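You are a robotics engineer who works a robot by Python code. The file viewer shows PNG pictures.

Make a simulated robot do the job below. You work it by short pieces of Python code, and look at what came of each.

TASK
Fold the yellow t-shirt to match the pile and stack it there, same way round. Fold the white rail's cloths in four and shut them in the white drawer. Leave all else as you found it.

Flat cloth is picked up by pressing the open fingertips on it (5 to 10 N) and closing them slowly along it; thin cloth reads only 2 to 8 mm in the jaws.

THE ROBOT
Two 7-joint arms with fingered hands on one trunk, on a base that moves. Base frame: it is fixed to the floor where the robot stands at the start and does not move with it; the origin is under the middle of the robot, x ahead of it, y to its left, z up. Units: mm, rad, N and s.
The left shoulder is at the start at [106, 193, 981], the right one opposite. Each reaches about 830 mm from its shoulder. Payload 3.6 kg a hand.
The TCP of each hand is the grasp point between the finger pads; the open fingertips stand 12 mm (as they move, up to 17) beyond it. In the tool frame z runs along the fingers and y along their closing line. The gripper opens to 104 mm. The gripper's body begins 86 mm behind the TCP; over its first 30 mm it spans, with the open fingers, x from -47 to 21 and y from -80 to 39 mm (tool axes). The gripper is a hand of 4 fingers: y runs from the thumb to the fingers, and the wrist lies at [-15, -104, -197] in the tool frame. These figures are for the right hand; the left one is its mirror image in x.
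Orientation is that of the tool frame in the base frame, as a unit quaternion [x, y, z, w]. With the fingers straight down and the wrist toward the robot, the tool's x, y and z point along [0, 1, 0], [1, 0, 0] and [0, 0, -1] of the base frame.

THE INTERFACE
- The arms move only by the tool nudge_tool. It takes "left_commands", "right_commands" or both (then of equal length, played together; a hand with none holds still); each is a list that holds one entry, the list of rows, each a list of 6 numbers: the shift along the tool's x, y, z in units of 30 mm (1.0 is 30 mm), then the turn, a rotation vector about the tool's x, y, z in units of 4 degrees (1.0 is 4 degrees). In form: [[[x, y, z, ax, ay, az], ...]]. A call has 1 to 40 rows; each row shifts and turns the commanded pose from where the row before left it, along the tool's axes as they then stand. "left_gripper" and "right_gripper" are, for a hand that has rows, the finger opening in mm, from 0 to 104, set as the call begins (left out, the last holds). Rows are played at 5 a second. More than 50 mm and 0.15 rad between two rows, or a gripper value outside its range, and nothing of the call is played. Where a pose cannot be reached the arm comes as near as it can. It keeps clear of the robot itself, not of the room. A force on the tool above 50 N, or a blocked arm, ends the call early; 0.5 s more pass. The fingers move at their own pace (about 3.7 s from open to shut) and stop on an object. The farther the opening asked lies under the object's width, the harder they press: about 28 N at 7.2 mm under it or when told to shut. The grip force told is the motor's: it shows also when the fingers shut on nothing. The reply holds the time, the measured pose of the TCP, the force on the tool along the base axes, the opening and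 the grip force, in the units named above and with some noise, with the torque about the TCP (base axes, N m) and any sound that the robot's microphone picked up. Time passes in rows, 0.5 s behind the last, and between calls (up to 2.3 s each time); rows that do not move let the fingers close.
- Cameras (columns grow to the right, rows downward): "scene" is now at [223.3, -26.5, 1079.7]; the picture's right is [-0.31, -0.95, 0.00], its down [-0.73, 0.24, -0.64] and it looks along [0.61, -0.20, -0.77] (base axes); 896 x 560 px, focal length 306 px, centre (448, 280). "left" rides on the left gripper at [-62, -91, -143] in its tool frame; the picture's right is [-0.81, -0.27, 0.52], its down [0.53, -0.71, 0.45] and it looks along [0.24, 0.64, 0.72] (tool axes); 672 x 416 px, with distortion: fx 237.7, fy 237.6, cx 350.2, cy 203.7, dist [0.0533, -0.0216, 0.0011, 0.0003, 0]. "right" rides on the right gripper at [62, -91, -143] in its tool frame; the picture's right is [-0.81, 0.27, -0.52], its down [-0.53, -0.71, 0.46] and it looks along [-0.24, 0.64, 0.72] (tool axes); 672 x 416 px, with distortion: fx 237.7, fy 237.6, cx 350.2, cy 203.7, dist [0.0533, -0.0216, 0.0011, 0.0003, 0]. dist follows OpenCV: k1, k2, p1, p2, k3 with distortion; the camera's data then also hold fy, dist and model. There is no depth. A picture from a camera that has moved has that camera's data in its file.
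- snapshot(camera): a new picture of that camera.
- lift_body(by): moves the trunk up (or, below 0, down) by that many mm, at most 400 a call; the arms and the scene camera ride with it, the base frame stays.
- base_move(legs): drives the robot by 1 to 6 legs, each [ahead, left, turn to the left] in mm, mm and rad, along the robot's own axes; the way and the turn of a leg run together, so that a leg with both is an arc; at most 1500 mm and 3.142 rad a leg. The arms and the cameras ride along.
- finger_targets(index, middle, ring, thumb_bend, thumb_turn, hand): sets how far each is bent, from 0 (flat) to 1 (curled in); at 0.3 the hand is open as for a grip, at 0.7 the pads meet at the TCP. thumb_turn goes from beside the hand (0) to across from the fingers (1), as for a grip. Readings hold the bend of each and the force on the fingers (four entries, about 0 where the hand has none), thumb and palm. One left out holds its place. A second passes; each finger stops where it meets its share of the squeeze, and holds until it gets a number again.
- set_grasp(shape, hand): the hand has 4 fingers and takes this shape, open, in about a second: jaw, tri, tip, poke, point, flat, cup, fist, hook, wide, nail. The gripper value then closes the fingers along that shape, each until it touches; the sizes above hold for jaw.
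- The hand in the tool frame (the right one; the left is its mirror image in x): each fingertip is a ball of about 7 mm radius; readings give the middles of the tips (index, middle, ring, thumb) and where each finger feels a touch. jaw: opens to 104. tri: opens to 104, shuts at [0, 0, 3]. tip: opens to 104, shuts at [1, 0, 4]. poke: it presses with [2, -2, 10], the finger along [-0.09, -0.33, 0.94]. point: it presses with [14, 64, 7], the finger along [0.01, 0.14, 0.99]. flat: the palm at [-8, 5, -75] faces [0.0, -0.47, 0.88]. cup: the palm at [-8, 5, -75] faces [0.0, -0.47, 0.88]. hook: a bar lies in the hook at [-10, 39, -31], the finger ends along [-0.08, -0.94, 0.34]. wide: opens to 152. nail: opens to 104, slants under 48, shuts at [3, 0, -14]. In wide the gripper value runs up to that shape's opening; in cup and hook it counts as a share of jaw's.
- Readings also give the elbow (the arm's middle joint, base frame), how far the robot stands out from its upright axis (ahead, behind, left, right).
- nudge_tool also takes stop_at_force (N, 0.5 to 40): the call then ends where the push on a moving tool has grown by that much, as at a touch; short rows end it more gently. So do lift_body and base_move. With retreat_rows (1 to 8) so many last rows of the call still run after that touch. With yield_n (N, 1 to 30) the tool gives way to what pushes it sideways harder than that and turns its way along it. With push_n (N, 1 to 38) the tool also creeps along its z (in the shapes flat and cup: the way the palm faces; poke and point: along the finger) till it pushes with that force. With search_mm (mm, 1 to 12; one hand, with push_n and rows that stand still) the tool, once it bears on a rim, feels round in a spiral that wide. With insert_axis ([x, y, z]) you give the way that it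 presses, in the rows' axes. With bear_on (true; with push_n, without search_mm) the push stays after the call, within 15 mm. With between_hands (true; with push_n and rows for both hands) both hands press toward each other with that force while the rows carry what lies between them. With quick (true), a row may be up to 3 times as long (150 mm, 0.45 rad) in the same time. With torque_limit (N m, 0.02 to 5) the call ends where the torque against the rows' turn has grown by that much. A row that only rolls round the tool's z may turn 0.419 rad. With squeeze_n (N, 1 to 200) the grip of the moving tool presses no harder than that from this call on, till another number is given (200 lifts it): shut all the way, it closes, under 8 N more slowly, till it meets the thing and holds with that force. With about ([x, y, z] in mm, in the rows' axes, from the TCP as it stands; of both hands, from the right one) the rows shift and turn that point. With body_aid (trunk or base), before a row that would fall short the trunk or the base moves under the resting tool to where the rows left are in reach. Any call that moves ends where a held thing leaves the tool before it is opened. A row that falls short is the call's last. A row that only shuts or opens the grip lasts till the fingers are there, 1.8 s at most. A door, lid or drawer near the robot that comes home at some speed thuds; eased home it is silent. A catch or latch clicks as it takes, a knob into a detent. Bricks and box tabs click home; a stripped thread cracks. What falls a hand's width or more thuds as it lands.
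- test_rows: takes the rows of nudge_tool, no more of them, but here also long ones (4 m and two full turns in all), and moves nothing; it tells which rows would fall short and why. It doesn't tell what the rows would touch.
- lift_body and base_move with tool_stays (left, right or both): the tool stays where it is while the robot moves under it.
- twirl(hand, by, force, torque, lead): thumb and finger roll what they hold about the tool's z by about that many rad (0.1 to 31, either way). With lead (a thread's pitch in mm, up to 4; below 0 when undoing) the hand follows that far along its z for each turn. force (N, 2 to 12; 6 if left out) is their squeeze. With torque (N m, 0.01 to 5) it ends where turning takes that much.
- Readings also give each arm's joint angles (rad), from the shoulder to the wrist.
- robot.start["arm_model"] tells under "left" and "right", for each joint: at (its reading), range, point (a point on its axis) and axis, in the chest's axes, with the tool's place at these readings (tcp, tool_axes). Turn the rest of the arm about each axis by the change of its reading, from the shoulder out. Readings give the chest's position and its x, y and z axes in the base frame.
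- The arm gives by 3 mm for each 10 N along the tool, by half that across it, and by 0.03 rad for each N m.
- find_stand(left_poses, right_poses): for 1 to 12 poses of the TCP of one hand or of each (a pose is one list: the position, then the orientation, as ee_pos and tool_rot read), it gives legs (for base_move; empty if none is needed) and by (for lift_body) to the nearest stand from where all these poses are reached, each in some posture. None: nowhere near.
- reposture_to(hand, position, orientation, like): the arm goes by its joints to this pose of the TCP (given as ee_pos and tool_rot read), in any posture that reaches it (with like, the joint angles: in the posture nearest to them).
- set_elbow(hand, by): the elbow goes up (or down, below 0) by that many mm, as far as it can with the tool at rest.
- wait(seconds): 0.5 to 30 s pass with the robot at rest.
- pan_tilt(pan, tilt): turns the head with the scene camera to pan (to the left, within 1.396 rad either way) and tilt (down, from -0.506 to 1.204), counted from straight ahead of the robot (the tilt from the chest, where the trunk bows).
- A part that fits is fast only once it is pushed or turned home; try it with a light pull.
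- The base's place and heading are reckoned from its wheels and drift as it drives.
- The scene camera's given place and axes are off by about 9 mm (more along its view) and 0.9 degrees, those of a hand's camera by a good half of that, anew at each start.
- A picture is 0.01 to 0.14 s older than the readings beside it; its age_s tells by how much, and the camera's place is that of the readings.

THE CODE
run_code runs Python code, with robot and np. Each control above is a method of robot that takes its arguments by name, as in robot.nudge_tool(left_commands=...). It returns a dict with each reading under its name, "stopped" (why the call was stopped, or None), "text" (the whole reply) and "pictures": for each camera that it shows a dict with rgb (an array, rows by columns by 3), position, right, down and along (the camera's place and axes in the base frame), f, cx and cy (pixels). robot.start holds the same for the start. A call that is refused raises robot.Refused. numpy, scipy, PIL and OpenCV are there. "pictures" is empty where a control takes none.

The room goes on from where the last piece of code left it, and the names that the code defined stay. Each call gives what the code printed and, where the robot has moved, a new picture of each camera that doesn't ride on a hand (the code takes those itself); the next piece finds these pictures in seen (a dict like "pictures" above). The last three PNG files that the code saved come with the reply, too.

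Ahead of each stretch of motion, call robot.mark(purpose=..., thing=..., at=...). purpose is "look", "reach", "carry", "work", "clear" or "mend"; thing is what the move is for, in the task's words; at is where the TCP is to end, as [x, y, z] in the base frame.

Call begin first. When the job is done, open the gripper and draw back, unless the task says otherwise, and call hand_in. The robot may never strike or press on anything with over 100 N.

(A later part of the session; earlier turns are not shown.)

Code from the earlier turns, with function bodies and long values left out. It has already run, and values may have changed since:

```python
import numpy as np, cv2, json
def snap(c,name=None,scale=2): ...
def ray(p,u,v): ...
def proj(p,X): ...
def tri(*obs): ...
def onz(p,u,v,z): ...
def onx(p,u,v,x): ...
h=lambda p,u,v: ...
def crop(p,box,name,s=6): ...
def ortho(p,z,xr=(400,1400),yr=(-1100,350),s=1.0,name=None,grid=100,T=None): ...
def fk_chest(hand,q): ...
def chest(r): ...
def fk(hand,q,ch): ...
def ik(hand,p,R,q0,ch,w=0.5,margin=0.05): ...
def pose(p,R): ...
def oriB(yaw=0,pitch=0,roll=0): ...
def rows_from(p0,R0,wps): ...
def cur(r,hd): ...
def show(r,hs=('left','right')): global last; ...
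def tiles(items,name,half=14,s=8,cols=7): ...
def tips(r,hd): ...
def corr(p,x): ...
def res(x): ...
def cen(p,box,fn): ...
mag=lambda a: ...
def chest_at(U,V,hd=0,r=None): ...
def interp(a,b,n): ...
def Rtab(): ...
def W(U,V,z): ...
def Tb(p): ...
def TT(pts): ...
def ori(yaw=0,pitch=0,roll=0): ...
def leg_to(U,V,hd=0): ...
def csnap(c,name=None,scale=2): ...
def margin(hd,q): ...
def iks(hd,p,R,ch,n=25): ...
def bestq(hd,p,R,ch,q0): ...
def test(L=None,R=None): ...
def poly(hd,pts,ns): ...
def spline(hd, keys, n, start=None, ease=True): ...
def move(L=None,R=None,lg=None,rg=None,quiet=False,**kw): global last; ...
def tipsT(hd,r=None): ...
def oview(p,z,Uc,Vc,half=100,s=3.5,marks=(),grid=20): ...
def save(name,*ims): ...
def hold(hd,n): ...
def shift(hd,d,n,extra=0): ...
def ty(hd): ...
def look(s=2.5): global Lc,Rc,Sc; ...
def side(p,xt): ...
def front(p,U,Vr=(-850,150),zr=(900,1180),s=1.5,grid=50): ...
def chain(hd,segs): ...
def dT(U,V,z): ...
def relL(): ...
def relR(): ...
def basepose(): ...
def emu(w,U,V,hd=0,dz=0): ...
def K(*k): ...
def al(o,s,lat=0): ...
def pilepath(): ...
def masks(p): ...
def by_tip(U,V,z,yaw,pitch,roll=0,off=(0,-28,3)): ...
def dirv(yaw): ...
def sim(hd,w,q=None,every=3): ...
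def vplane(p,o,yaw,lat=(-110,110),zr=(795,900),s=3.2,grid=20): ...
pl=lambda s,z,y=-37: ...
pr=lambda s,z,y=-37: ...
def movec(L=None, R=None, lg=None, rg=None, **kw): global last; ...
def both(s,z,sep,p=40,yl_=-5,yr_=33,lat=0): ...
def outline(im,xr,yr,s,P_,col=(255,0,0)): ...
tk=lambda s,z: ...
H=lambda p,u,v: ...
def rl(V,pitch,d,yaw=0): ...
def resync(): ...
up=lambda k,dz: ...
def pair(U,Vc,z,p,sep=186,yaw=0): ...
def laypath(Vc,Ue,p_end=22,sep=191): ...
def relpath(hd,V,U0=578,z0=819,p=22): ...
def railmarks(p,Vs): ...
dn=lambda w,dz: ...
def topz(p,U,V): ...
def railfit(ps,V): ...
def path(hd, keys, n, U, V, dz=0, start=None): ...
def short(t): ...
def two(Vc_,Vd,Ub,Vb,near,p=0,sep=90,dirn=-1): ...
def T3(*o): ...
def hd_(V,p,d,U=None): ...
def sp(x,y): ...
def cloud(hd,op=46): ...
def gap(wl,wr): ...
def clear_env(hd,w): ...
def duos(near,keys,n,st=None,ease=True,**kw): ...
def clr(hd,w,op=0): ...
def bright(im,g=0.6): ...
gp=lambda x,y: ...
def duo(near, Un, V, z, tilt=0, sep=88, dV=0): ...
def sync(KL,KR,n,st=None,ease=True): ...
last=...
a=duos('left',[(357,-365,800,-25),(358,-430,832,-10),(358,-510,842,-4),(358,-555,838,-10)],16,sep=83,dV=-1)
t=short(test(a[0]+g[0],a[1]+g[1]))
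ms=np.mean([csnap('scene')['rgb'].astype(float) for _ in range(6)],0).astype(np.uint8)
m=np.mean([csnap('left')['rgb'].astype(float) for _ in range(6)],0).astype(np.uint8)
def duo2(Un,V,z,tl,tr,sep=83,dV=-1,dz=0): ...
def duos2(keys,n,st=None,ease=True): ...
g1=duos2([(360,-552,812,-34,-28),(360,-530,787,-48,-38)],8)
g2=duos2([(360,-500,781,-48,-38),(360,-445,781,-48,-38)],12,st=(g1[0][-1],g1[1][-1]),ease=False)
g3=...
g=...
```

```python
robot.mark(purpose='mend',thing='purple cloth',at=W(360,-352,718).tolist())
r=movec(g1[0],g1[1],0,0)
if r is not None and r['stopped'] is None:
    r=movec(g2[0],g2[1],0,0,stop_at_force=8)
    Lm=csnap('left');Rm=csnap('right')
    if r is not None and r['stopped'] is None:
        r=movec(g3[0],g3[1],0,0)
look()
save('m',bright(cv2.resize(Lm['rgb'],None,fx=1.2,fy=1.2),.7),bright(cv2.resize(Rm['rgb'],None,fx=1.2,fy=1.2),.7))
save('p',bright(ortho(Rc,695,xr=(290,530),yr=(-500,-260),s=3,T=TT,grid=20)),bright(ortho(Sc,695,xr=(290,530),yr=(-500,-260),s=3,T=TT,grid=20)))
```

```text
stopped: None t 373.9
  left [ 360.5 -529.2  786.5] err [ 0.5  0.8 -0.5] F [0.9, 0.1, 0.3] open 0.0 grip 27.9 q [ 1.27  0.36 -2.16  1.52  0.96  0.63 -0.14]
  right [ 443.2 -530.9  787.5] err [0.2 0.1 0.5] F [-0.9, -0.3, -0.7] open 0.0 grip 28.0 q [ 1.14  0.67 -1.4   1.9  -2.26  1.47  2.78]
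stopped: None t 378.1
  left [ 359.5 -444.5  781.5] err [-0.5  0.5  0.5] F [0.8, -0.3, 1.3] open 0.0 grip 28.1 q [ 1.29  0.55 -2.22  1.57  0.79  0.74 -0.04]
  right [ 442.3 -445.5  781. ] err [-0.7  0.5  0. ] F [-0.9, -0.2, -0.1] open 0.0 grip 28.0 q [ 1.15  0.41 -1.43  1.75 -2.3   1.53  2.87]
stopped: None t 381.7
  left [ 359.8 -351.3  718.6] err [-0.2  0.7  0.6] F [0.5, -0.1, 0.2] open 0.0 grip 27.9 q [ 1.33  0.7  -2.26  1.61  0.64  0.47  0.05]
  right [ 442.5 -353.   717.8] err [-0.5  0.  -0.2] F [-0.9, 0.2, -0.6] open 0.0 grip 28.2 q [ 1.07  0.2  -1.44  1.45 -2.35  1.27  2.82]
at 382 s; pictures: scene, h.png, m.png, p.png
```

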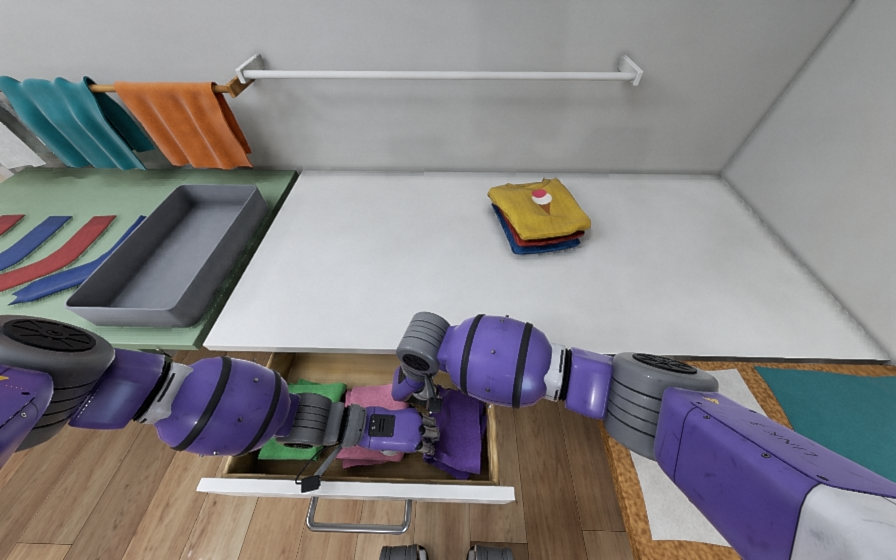

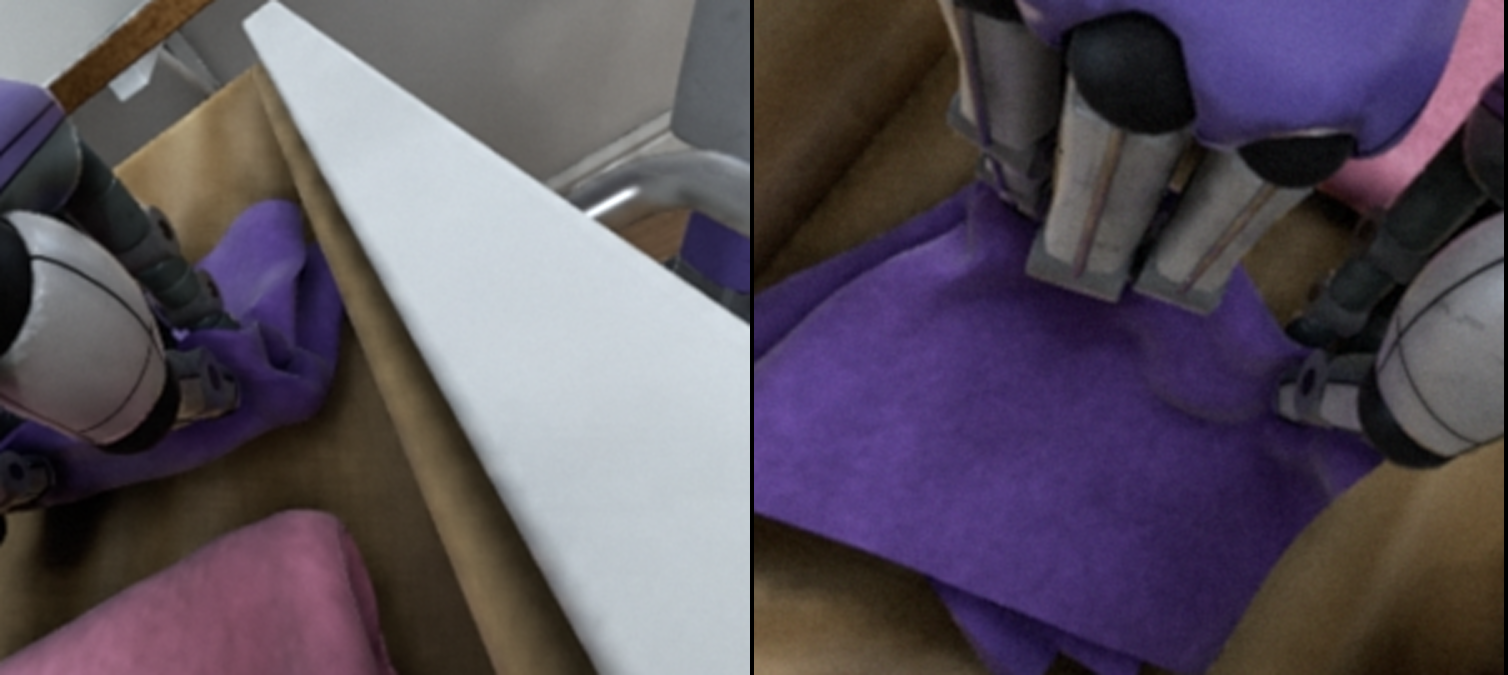

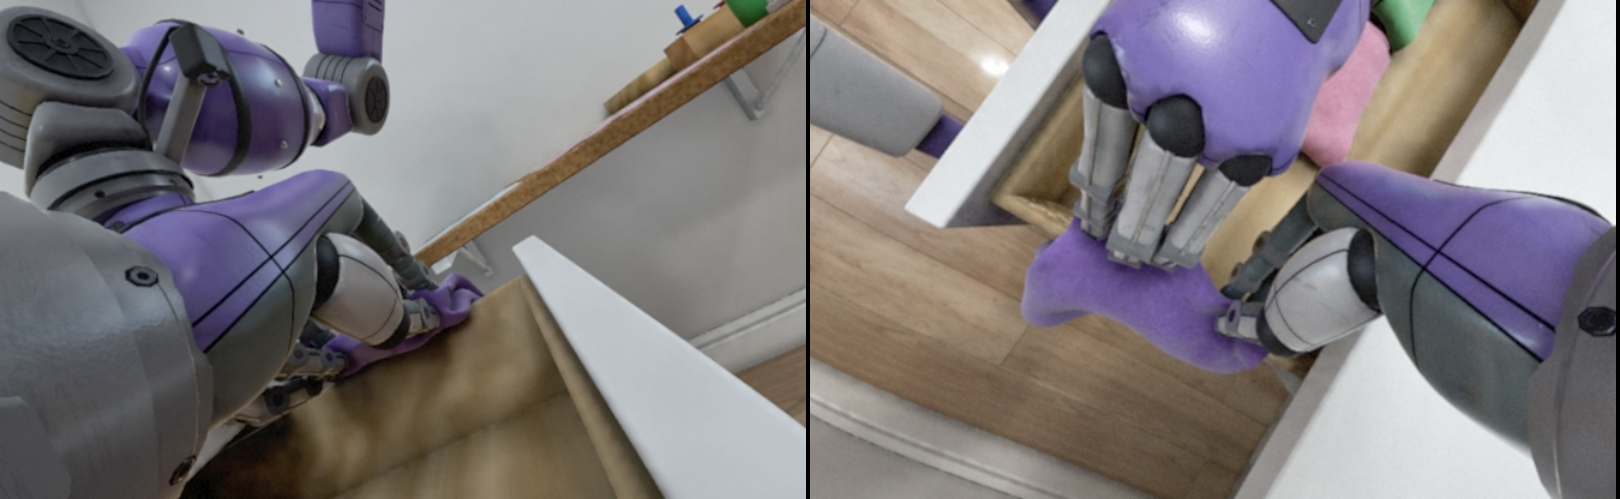

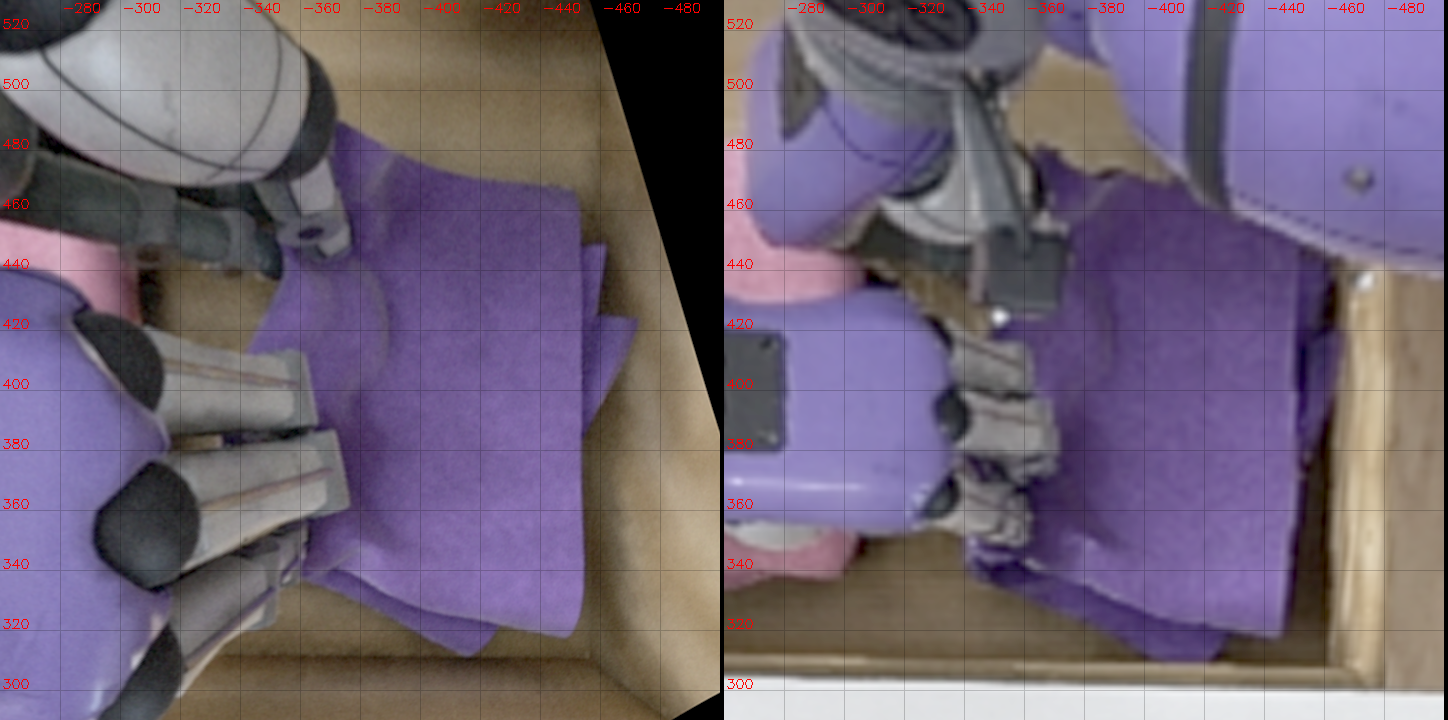

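```python
resync()
robot.mark(purpose='mend',thing='purple cloth',at=W(561,-322,819).tolist())
a=duos('left',[(360,-360,790,-24),(363,-355,875,-18),(392,-340,936,-16),(490,-305,946,-18),(561,-285,930,-20)],24,sep=83,dV=-1)
z1=duos('left',[(561,-292,917,-21),(561,-347,897,-21)],8,st=(a[0][-1],a[1][-1]),sep=83,dV=-1)
z2=duos('left',[(561,-324,870,-12),(561,-322,820,0)],12,st=(z1[0][-1],z1[1][-1]),sep=83,dV=-1)
t=short(test(a[0]+z1[0][1::2]+z2[0][1::2],a[1]+z1[1][1::2]+z2[1][1::2]));print(t)
print(clr('left',a[0]),clr('right',a[1]))
if t.startswith('every'):
    r=movec(a[0],a[1],0,0)
look()
save('l',bright(cv2.resize(Lc['rgb'],None,fx=1.2,fy=1.2),.8),bright(cv2.resize(Rc['rgb'],None,fx=1.2,fy=1.2),.8))
save('g',bright(cv2.resize(Sc['rgb'][220:360,330:480],None,fx=5,fy=5,interpolation=cv2.INTER_CUBIC),.8))
```

```text
every row is in reach
{'panel': 17, 'table': 88, 'wl': 129, 'wr': 85, 'floor': 31, 'side': 252} {'panel': 113, 'table': 15, 'wl': 255, 'wr': 63, 'floor': 30, 'side': 221}
stopped: None t 387.2
  left [ 561.4 -284.7  928.5] err [ 0.4  0.3 -1.5] F [0.5, 0.3, 0.3] open 0.0 grip 28.1 q [ 2.    0.82 -2.22  1.58 -0.16  0.69  1.3 ]
  right [ 644.1 -285.9  930. ] err [0.1 0.1 0. ] F [-1.0, 0.0, -0.7] open 0.0 grip 27.8 q [ 1.63 -0.14 -1.23  0.73 -1.85  1.37  2.36]
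at 388 s; pictures: scene, h.png, l.png, g.png
```

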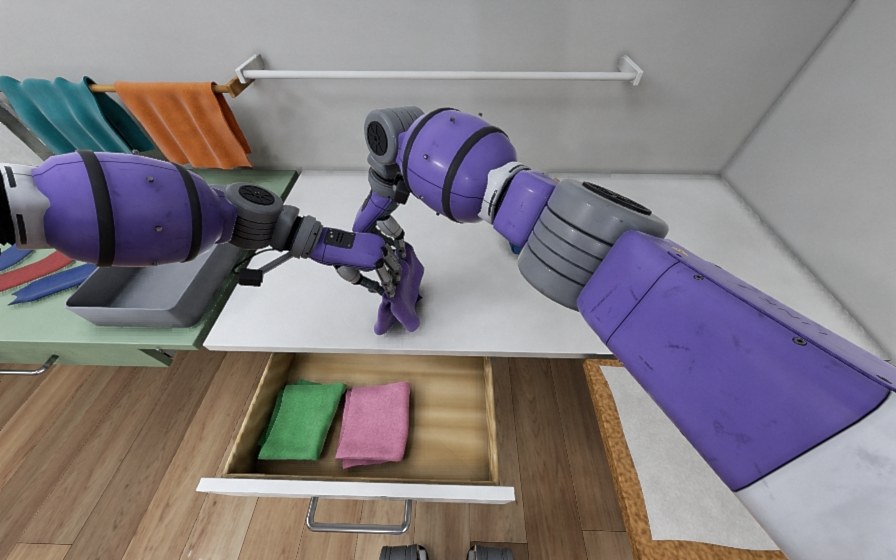

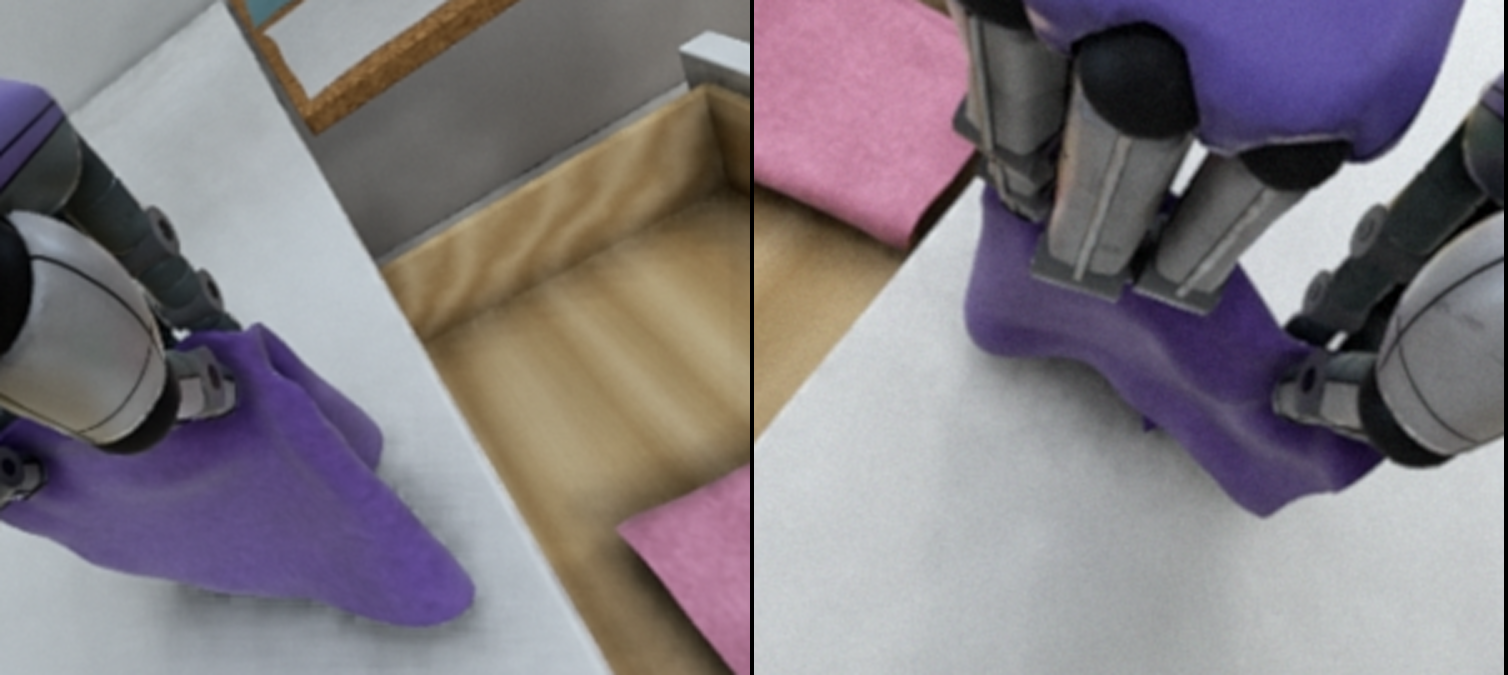

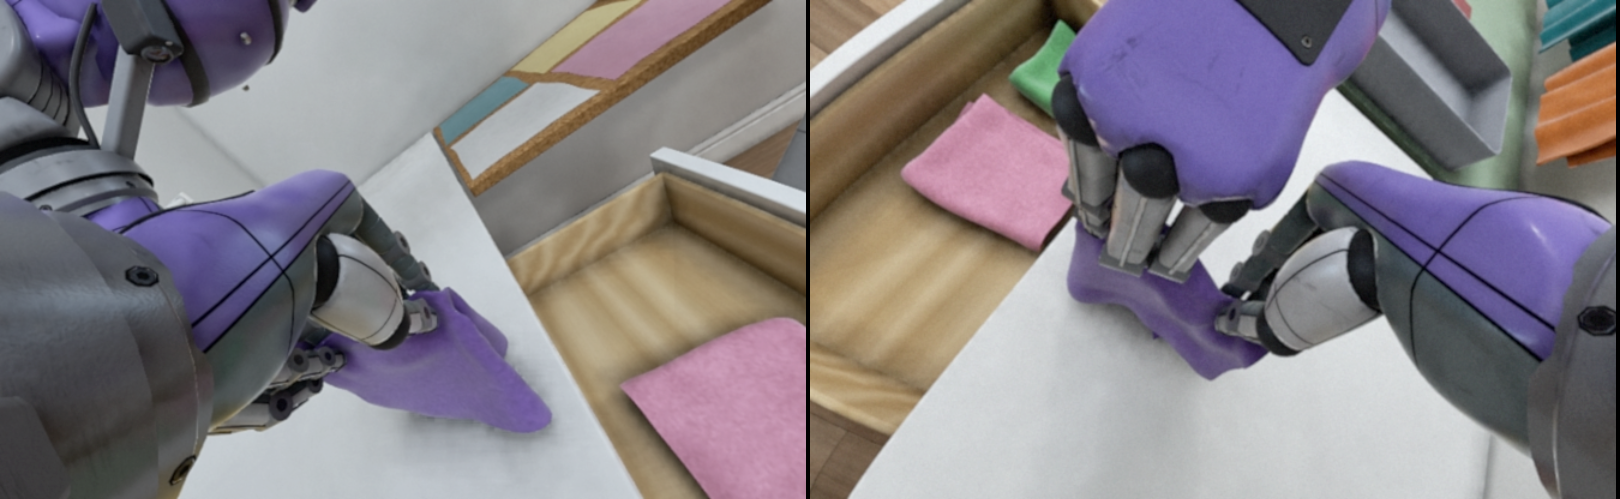

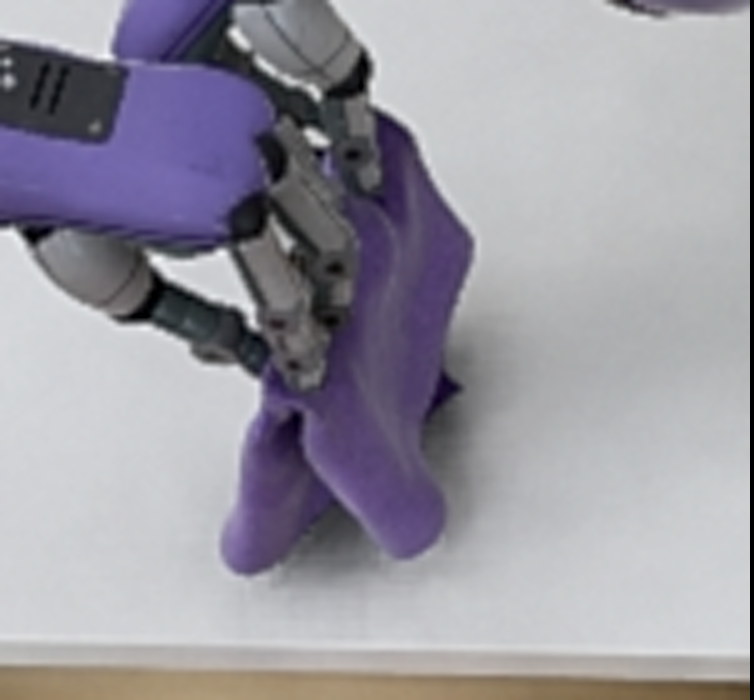

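```python
print('inner corner',T3((Sc,422.4,297.4),(Rc,286.4,282.8)))
print('right far corner',T3((Sc,330+472/5,220+243/5),(Rc,130+(1264-754)/2.5,110+517/2.5)))
print('right tube',T3((Sc,330+410/5,220+545/5),(Rc,130+(985-754)/2.5,110+335/2.5)))
print('left tube',T3((Sc,330+245/5,220+560/5),(Lc,270+455/2.5,110+603/2.5)))
```

```text
inner corner (array([ 636.1, -332. ,  800.1]), [0.2, 0.2])
right far corner (array([ 690.2, -337.5,  835.5]), [1.9, 1.9])
right tube (array([ 555.3, -321. ,  805.9]), [5.6, 5.6])
left tube (array([ 546.7, -250.5,  807.9]), [0.3, 0.3])
at 388 s; pictures: none, as the robot has not moved
```

```python
resync()
z1=duos2([(561,-300,929,-36,-32),(561,-340,925,-44,-38),(561,-425,916,-44,-38)],14)
z2=duos2([(561,-435,890,-32,-30),(561,-430,860,-16,-16),(561,-420,828,0,0)],14,st=(z1[0][-1],z1[1][-1]))
t=short(test(z1[0]+z2[0],z1[1]+z2[1]));print(t,min(gap(*z1)))
if t.startswith('every'):
    r=movec(z1[0],z1[1],0,0)
look()
save('l',bright(cv2.resize(Lc['rgb'],None,fx=1.2,fy=1.2),.8),bright(cv2.resize(Rc['rgb'],None,fx=1.2,fy=1.2),.8))
save('g',bright(cv2.resize(Sc['rgb'][220:360,390:540],None,fx=5,fy=5,interpolation=cv2.INTER_CUBIC),.8))
```

```text
every row is in reach 7
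stopped: None t 391.3
  left [ 561.4 -425.6  916. ] err [ 0.4 -0.6  0. ] F [0.4, 0.2, -0.1] open 0.0 grip 28.0 q [ 1.56  0.6  -1.84  1.39  0.13  0.73  0.95]
  right [ 643.9 -426.7  915.8] err [-0.1 -0.7 -0.2] F [-0.5, 0.0, -0.5] open 0.0 grip 27.2 q [ 1.69  0.12 -1.49  0.98 -1.8   1.49  2.43]
at 392 s; pictures: scene, h.png, l.png, g.png
```

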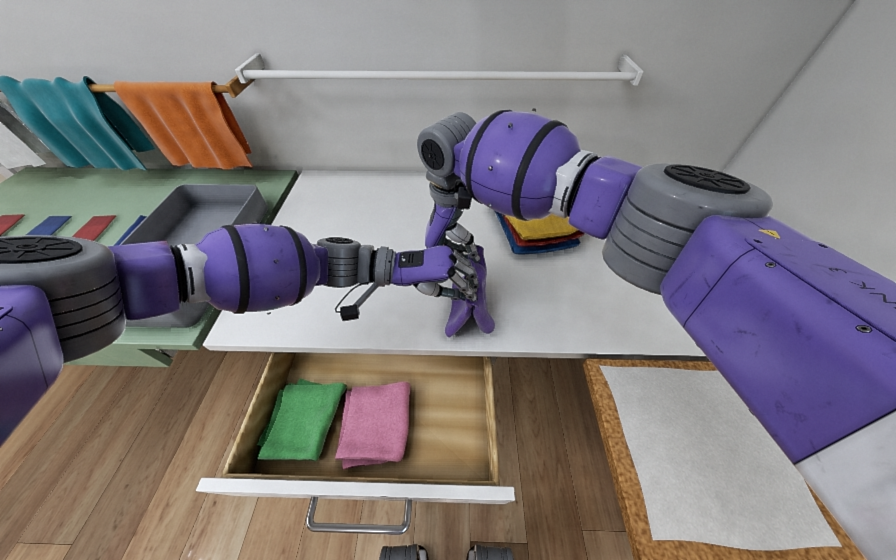

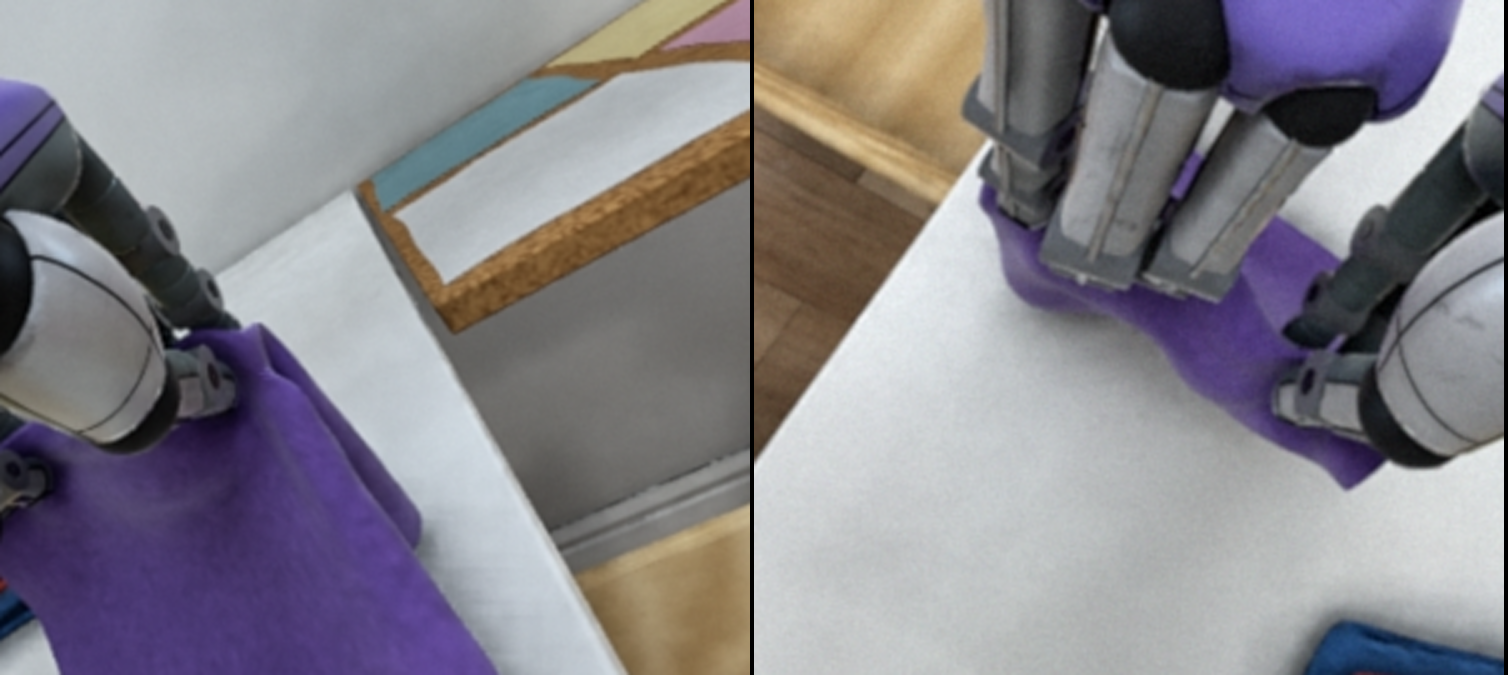

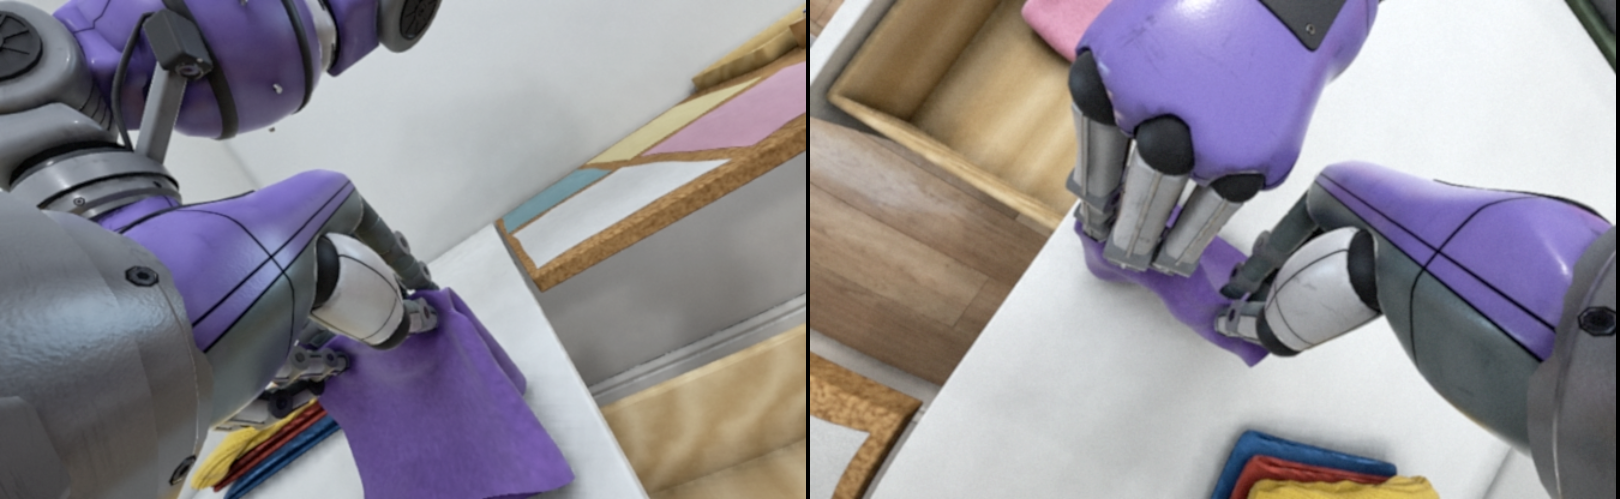

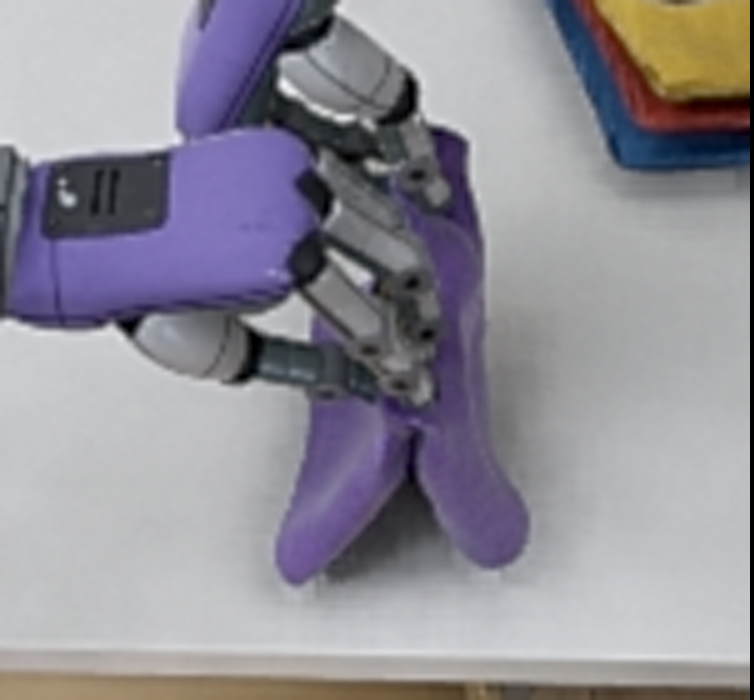

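```python
z2=duos2([(561,-448,902,-54,-48),(561,-464,888,-55,-49),(561,-440,870,-40,-38),(561,-422,846,-18,-18),(561,-418,824,0,0)],24)
t=short(test(*z2));print(t,min(gap(*z2)),clr('left',z2[0]),clr('right',z2[1]))
if t.startswith('every'):
    r=movec(z2[0],z2[1],0,0)
look()
save('l',bright(cv2.resize(Lc['rgb'],None,fx=1.2,fy=1.2),.8),bright(cv2.resize(Rc['rgb'],None,fx=1.2,fy=1.2),.8))
save('p',bright(ortho(Rc,803,xr=(500,720),yr=(-590,-250),s=2.2,T=TT,grid=20),.75),bright(ortho(Sc,803,xr=(500,720),yr=(-590,-250),s=2.2,T=TT,grid=20),.75))
```

```text
every row is in reach 7 {'panel': 206, 'table': 14, 'wl': 223, 'wr': 68, 'floor': 133, 'side': 177} {'panel': 314, 'table': 14, 'wl': 371, 'wr': 68, 'floor': 133, 'side': 188}
stopped: None t 397.4
  left [ 562.6 -419.7  830.4] err [ 1.6 -1.7  6.4] F [1.7, -1.7, 13.0] open 0.0 grip 28.1 q [ 2.    0.17 -2.48  1.41 -0.07  0.31  1.55]
  right [ 643.7 -418.4  828.5] err [-0.3  0.6  4.5] F [-0.7, -1.1, 10.2] open 0.0 grip 28.1 q [ 1.37  0.33 -1.2   0.96 -1.49  1.1   1.94]
at 397 s; pictures: scene, h.png, l.png, p.png
```

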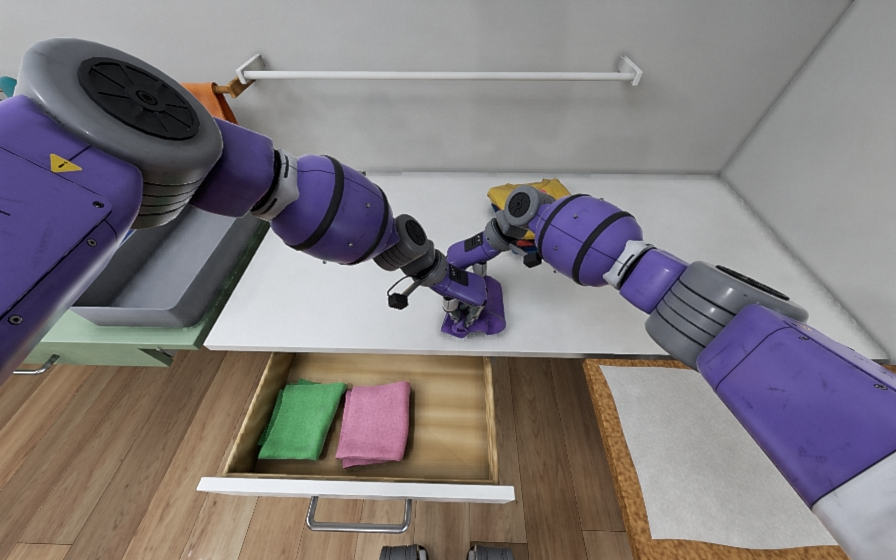

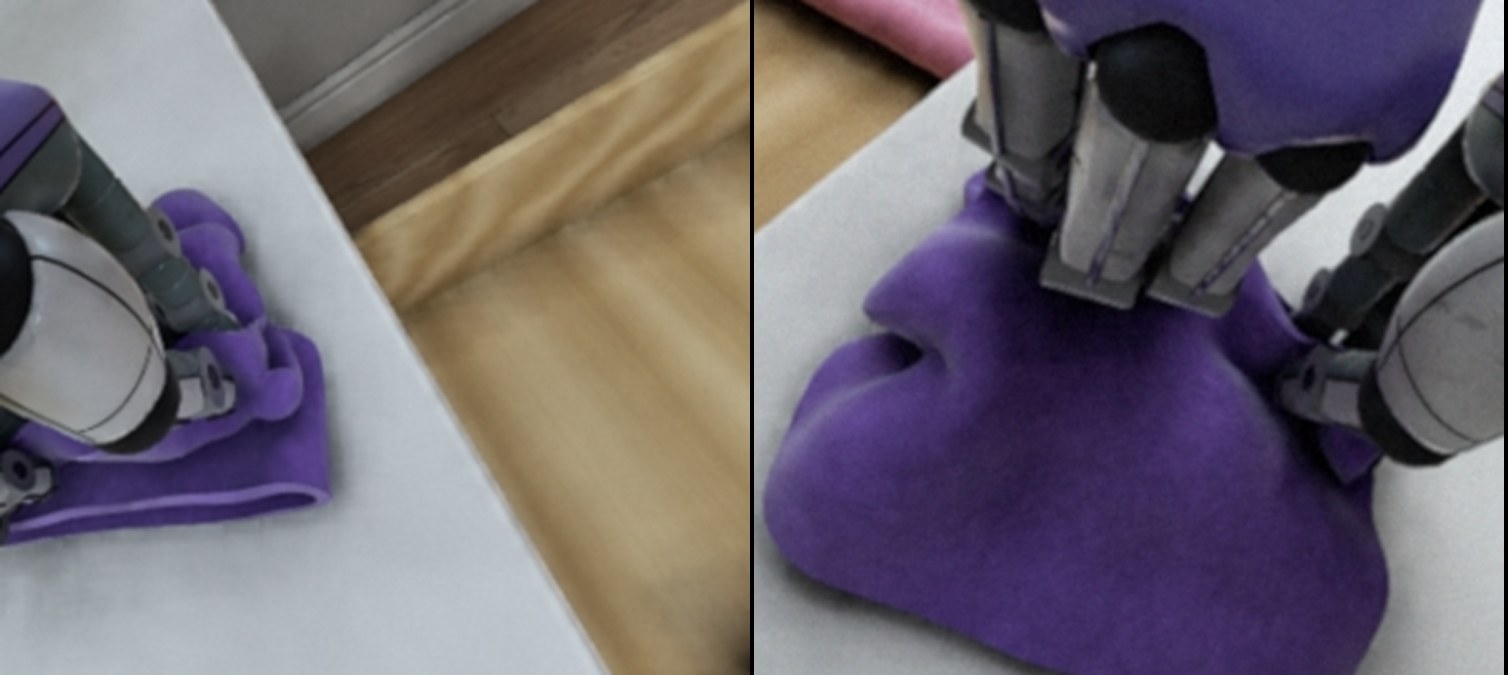

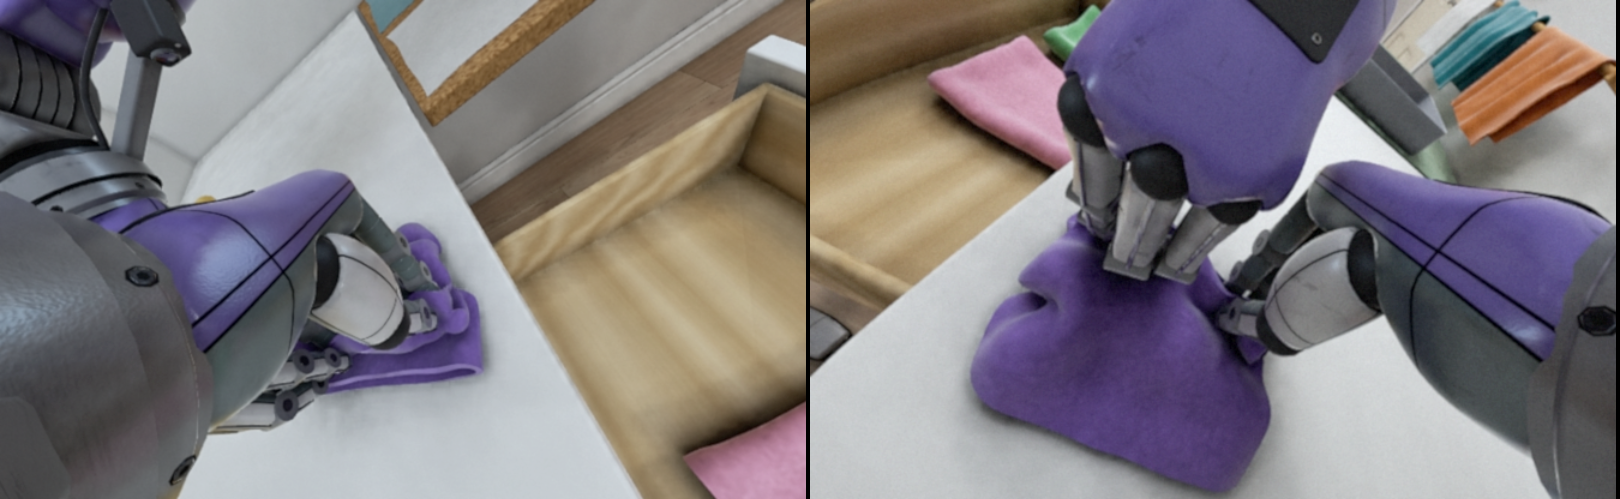

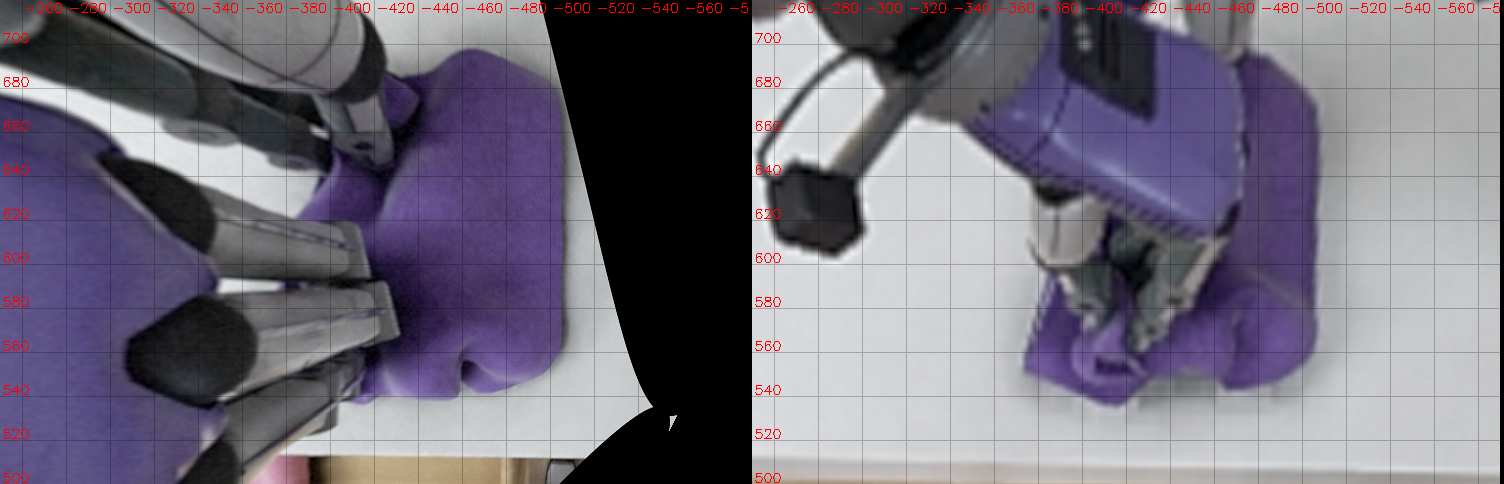

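```python
robot.mark(purpose='mend',thing='purple cloth',at=W(561,-525,838).tolist())
p1=duos('left',[(561,-424,846,0),(561,-455,856,6),(561,-500,850,13),(561,-528,838,14)],14,sep=83,dV=0)
print(short(test(*p1)))
r=movec(p1[0],p1[1],0,0)
look()
save('l',bright(cv2.resize(Lc['rgb'],None,fx=1.2,fy=1.2),.8),bright(cv2.resize(Rc['rgb'],None,fx=1.2,fy=1.2),.8))
save('p',bright(ortho(Lc,803,xr=(500,720),yr=(-650,-310),s=2.2,T=TT,grid=20),.75),bright(ortho(Sc,803,xr=(500,720),yr=(-650,-310),s=2.2,T=TT,grid=20),.75))
```

```text
every row is in reach
stopped: None t 400.7
  left [ 561.9 -527.9  838.7] err [0.9 0.1 0.7] F [0.2, 1.1, 2.9] open 0.0 grip 27.7 q [ 1.99 -0.26 -2.49  1.06 -0.54  0.52  2.3 ]
  right [ 643.7 -528.   837.8] err [-0.3  0.  -0.2] F [-0.7, 0.3, 0.3] open 0.0 grip 27.8 q [ 1.28  0.51 -0.99  0.81 -1.21  1.27  1.52]
at 401 s; pictures: scene, h.png, l.png, p.png
```

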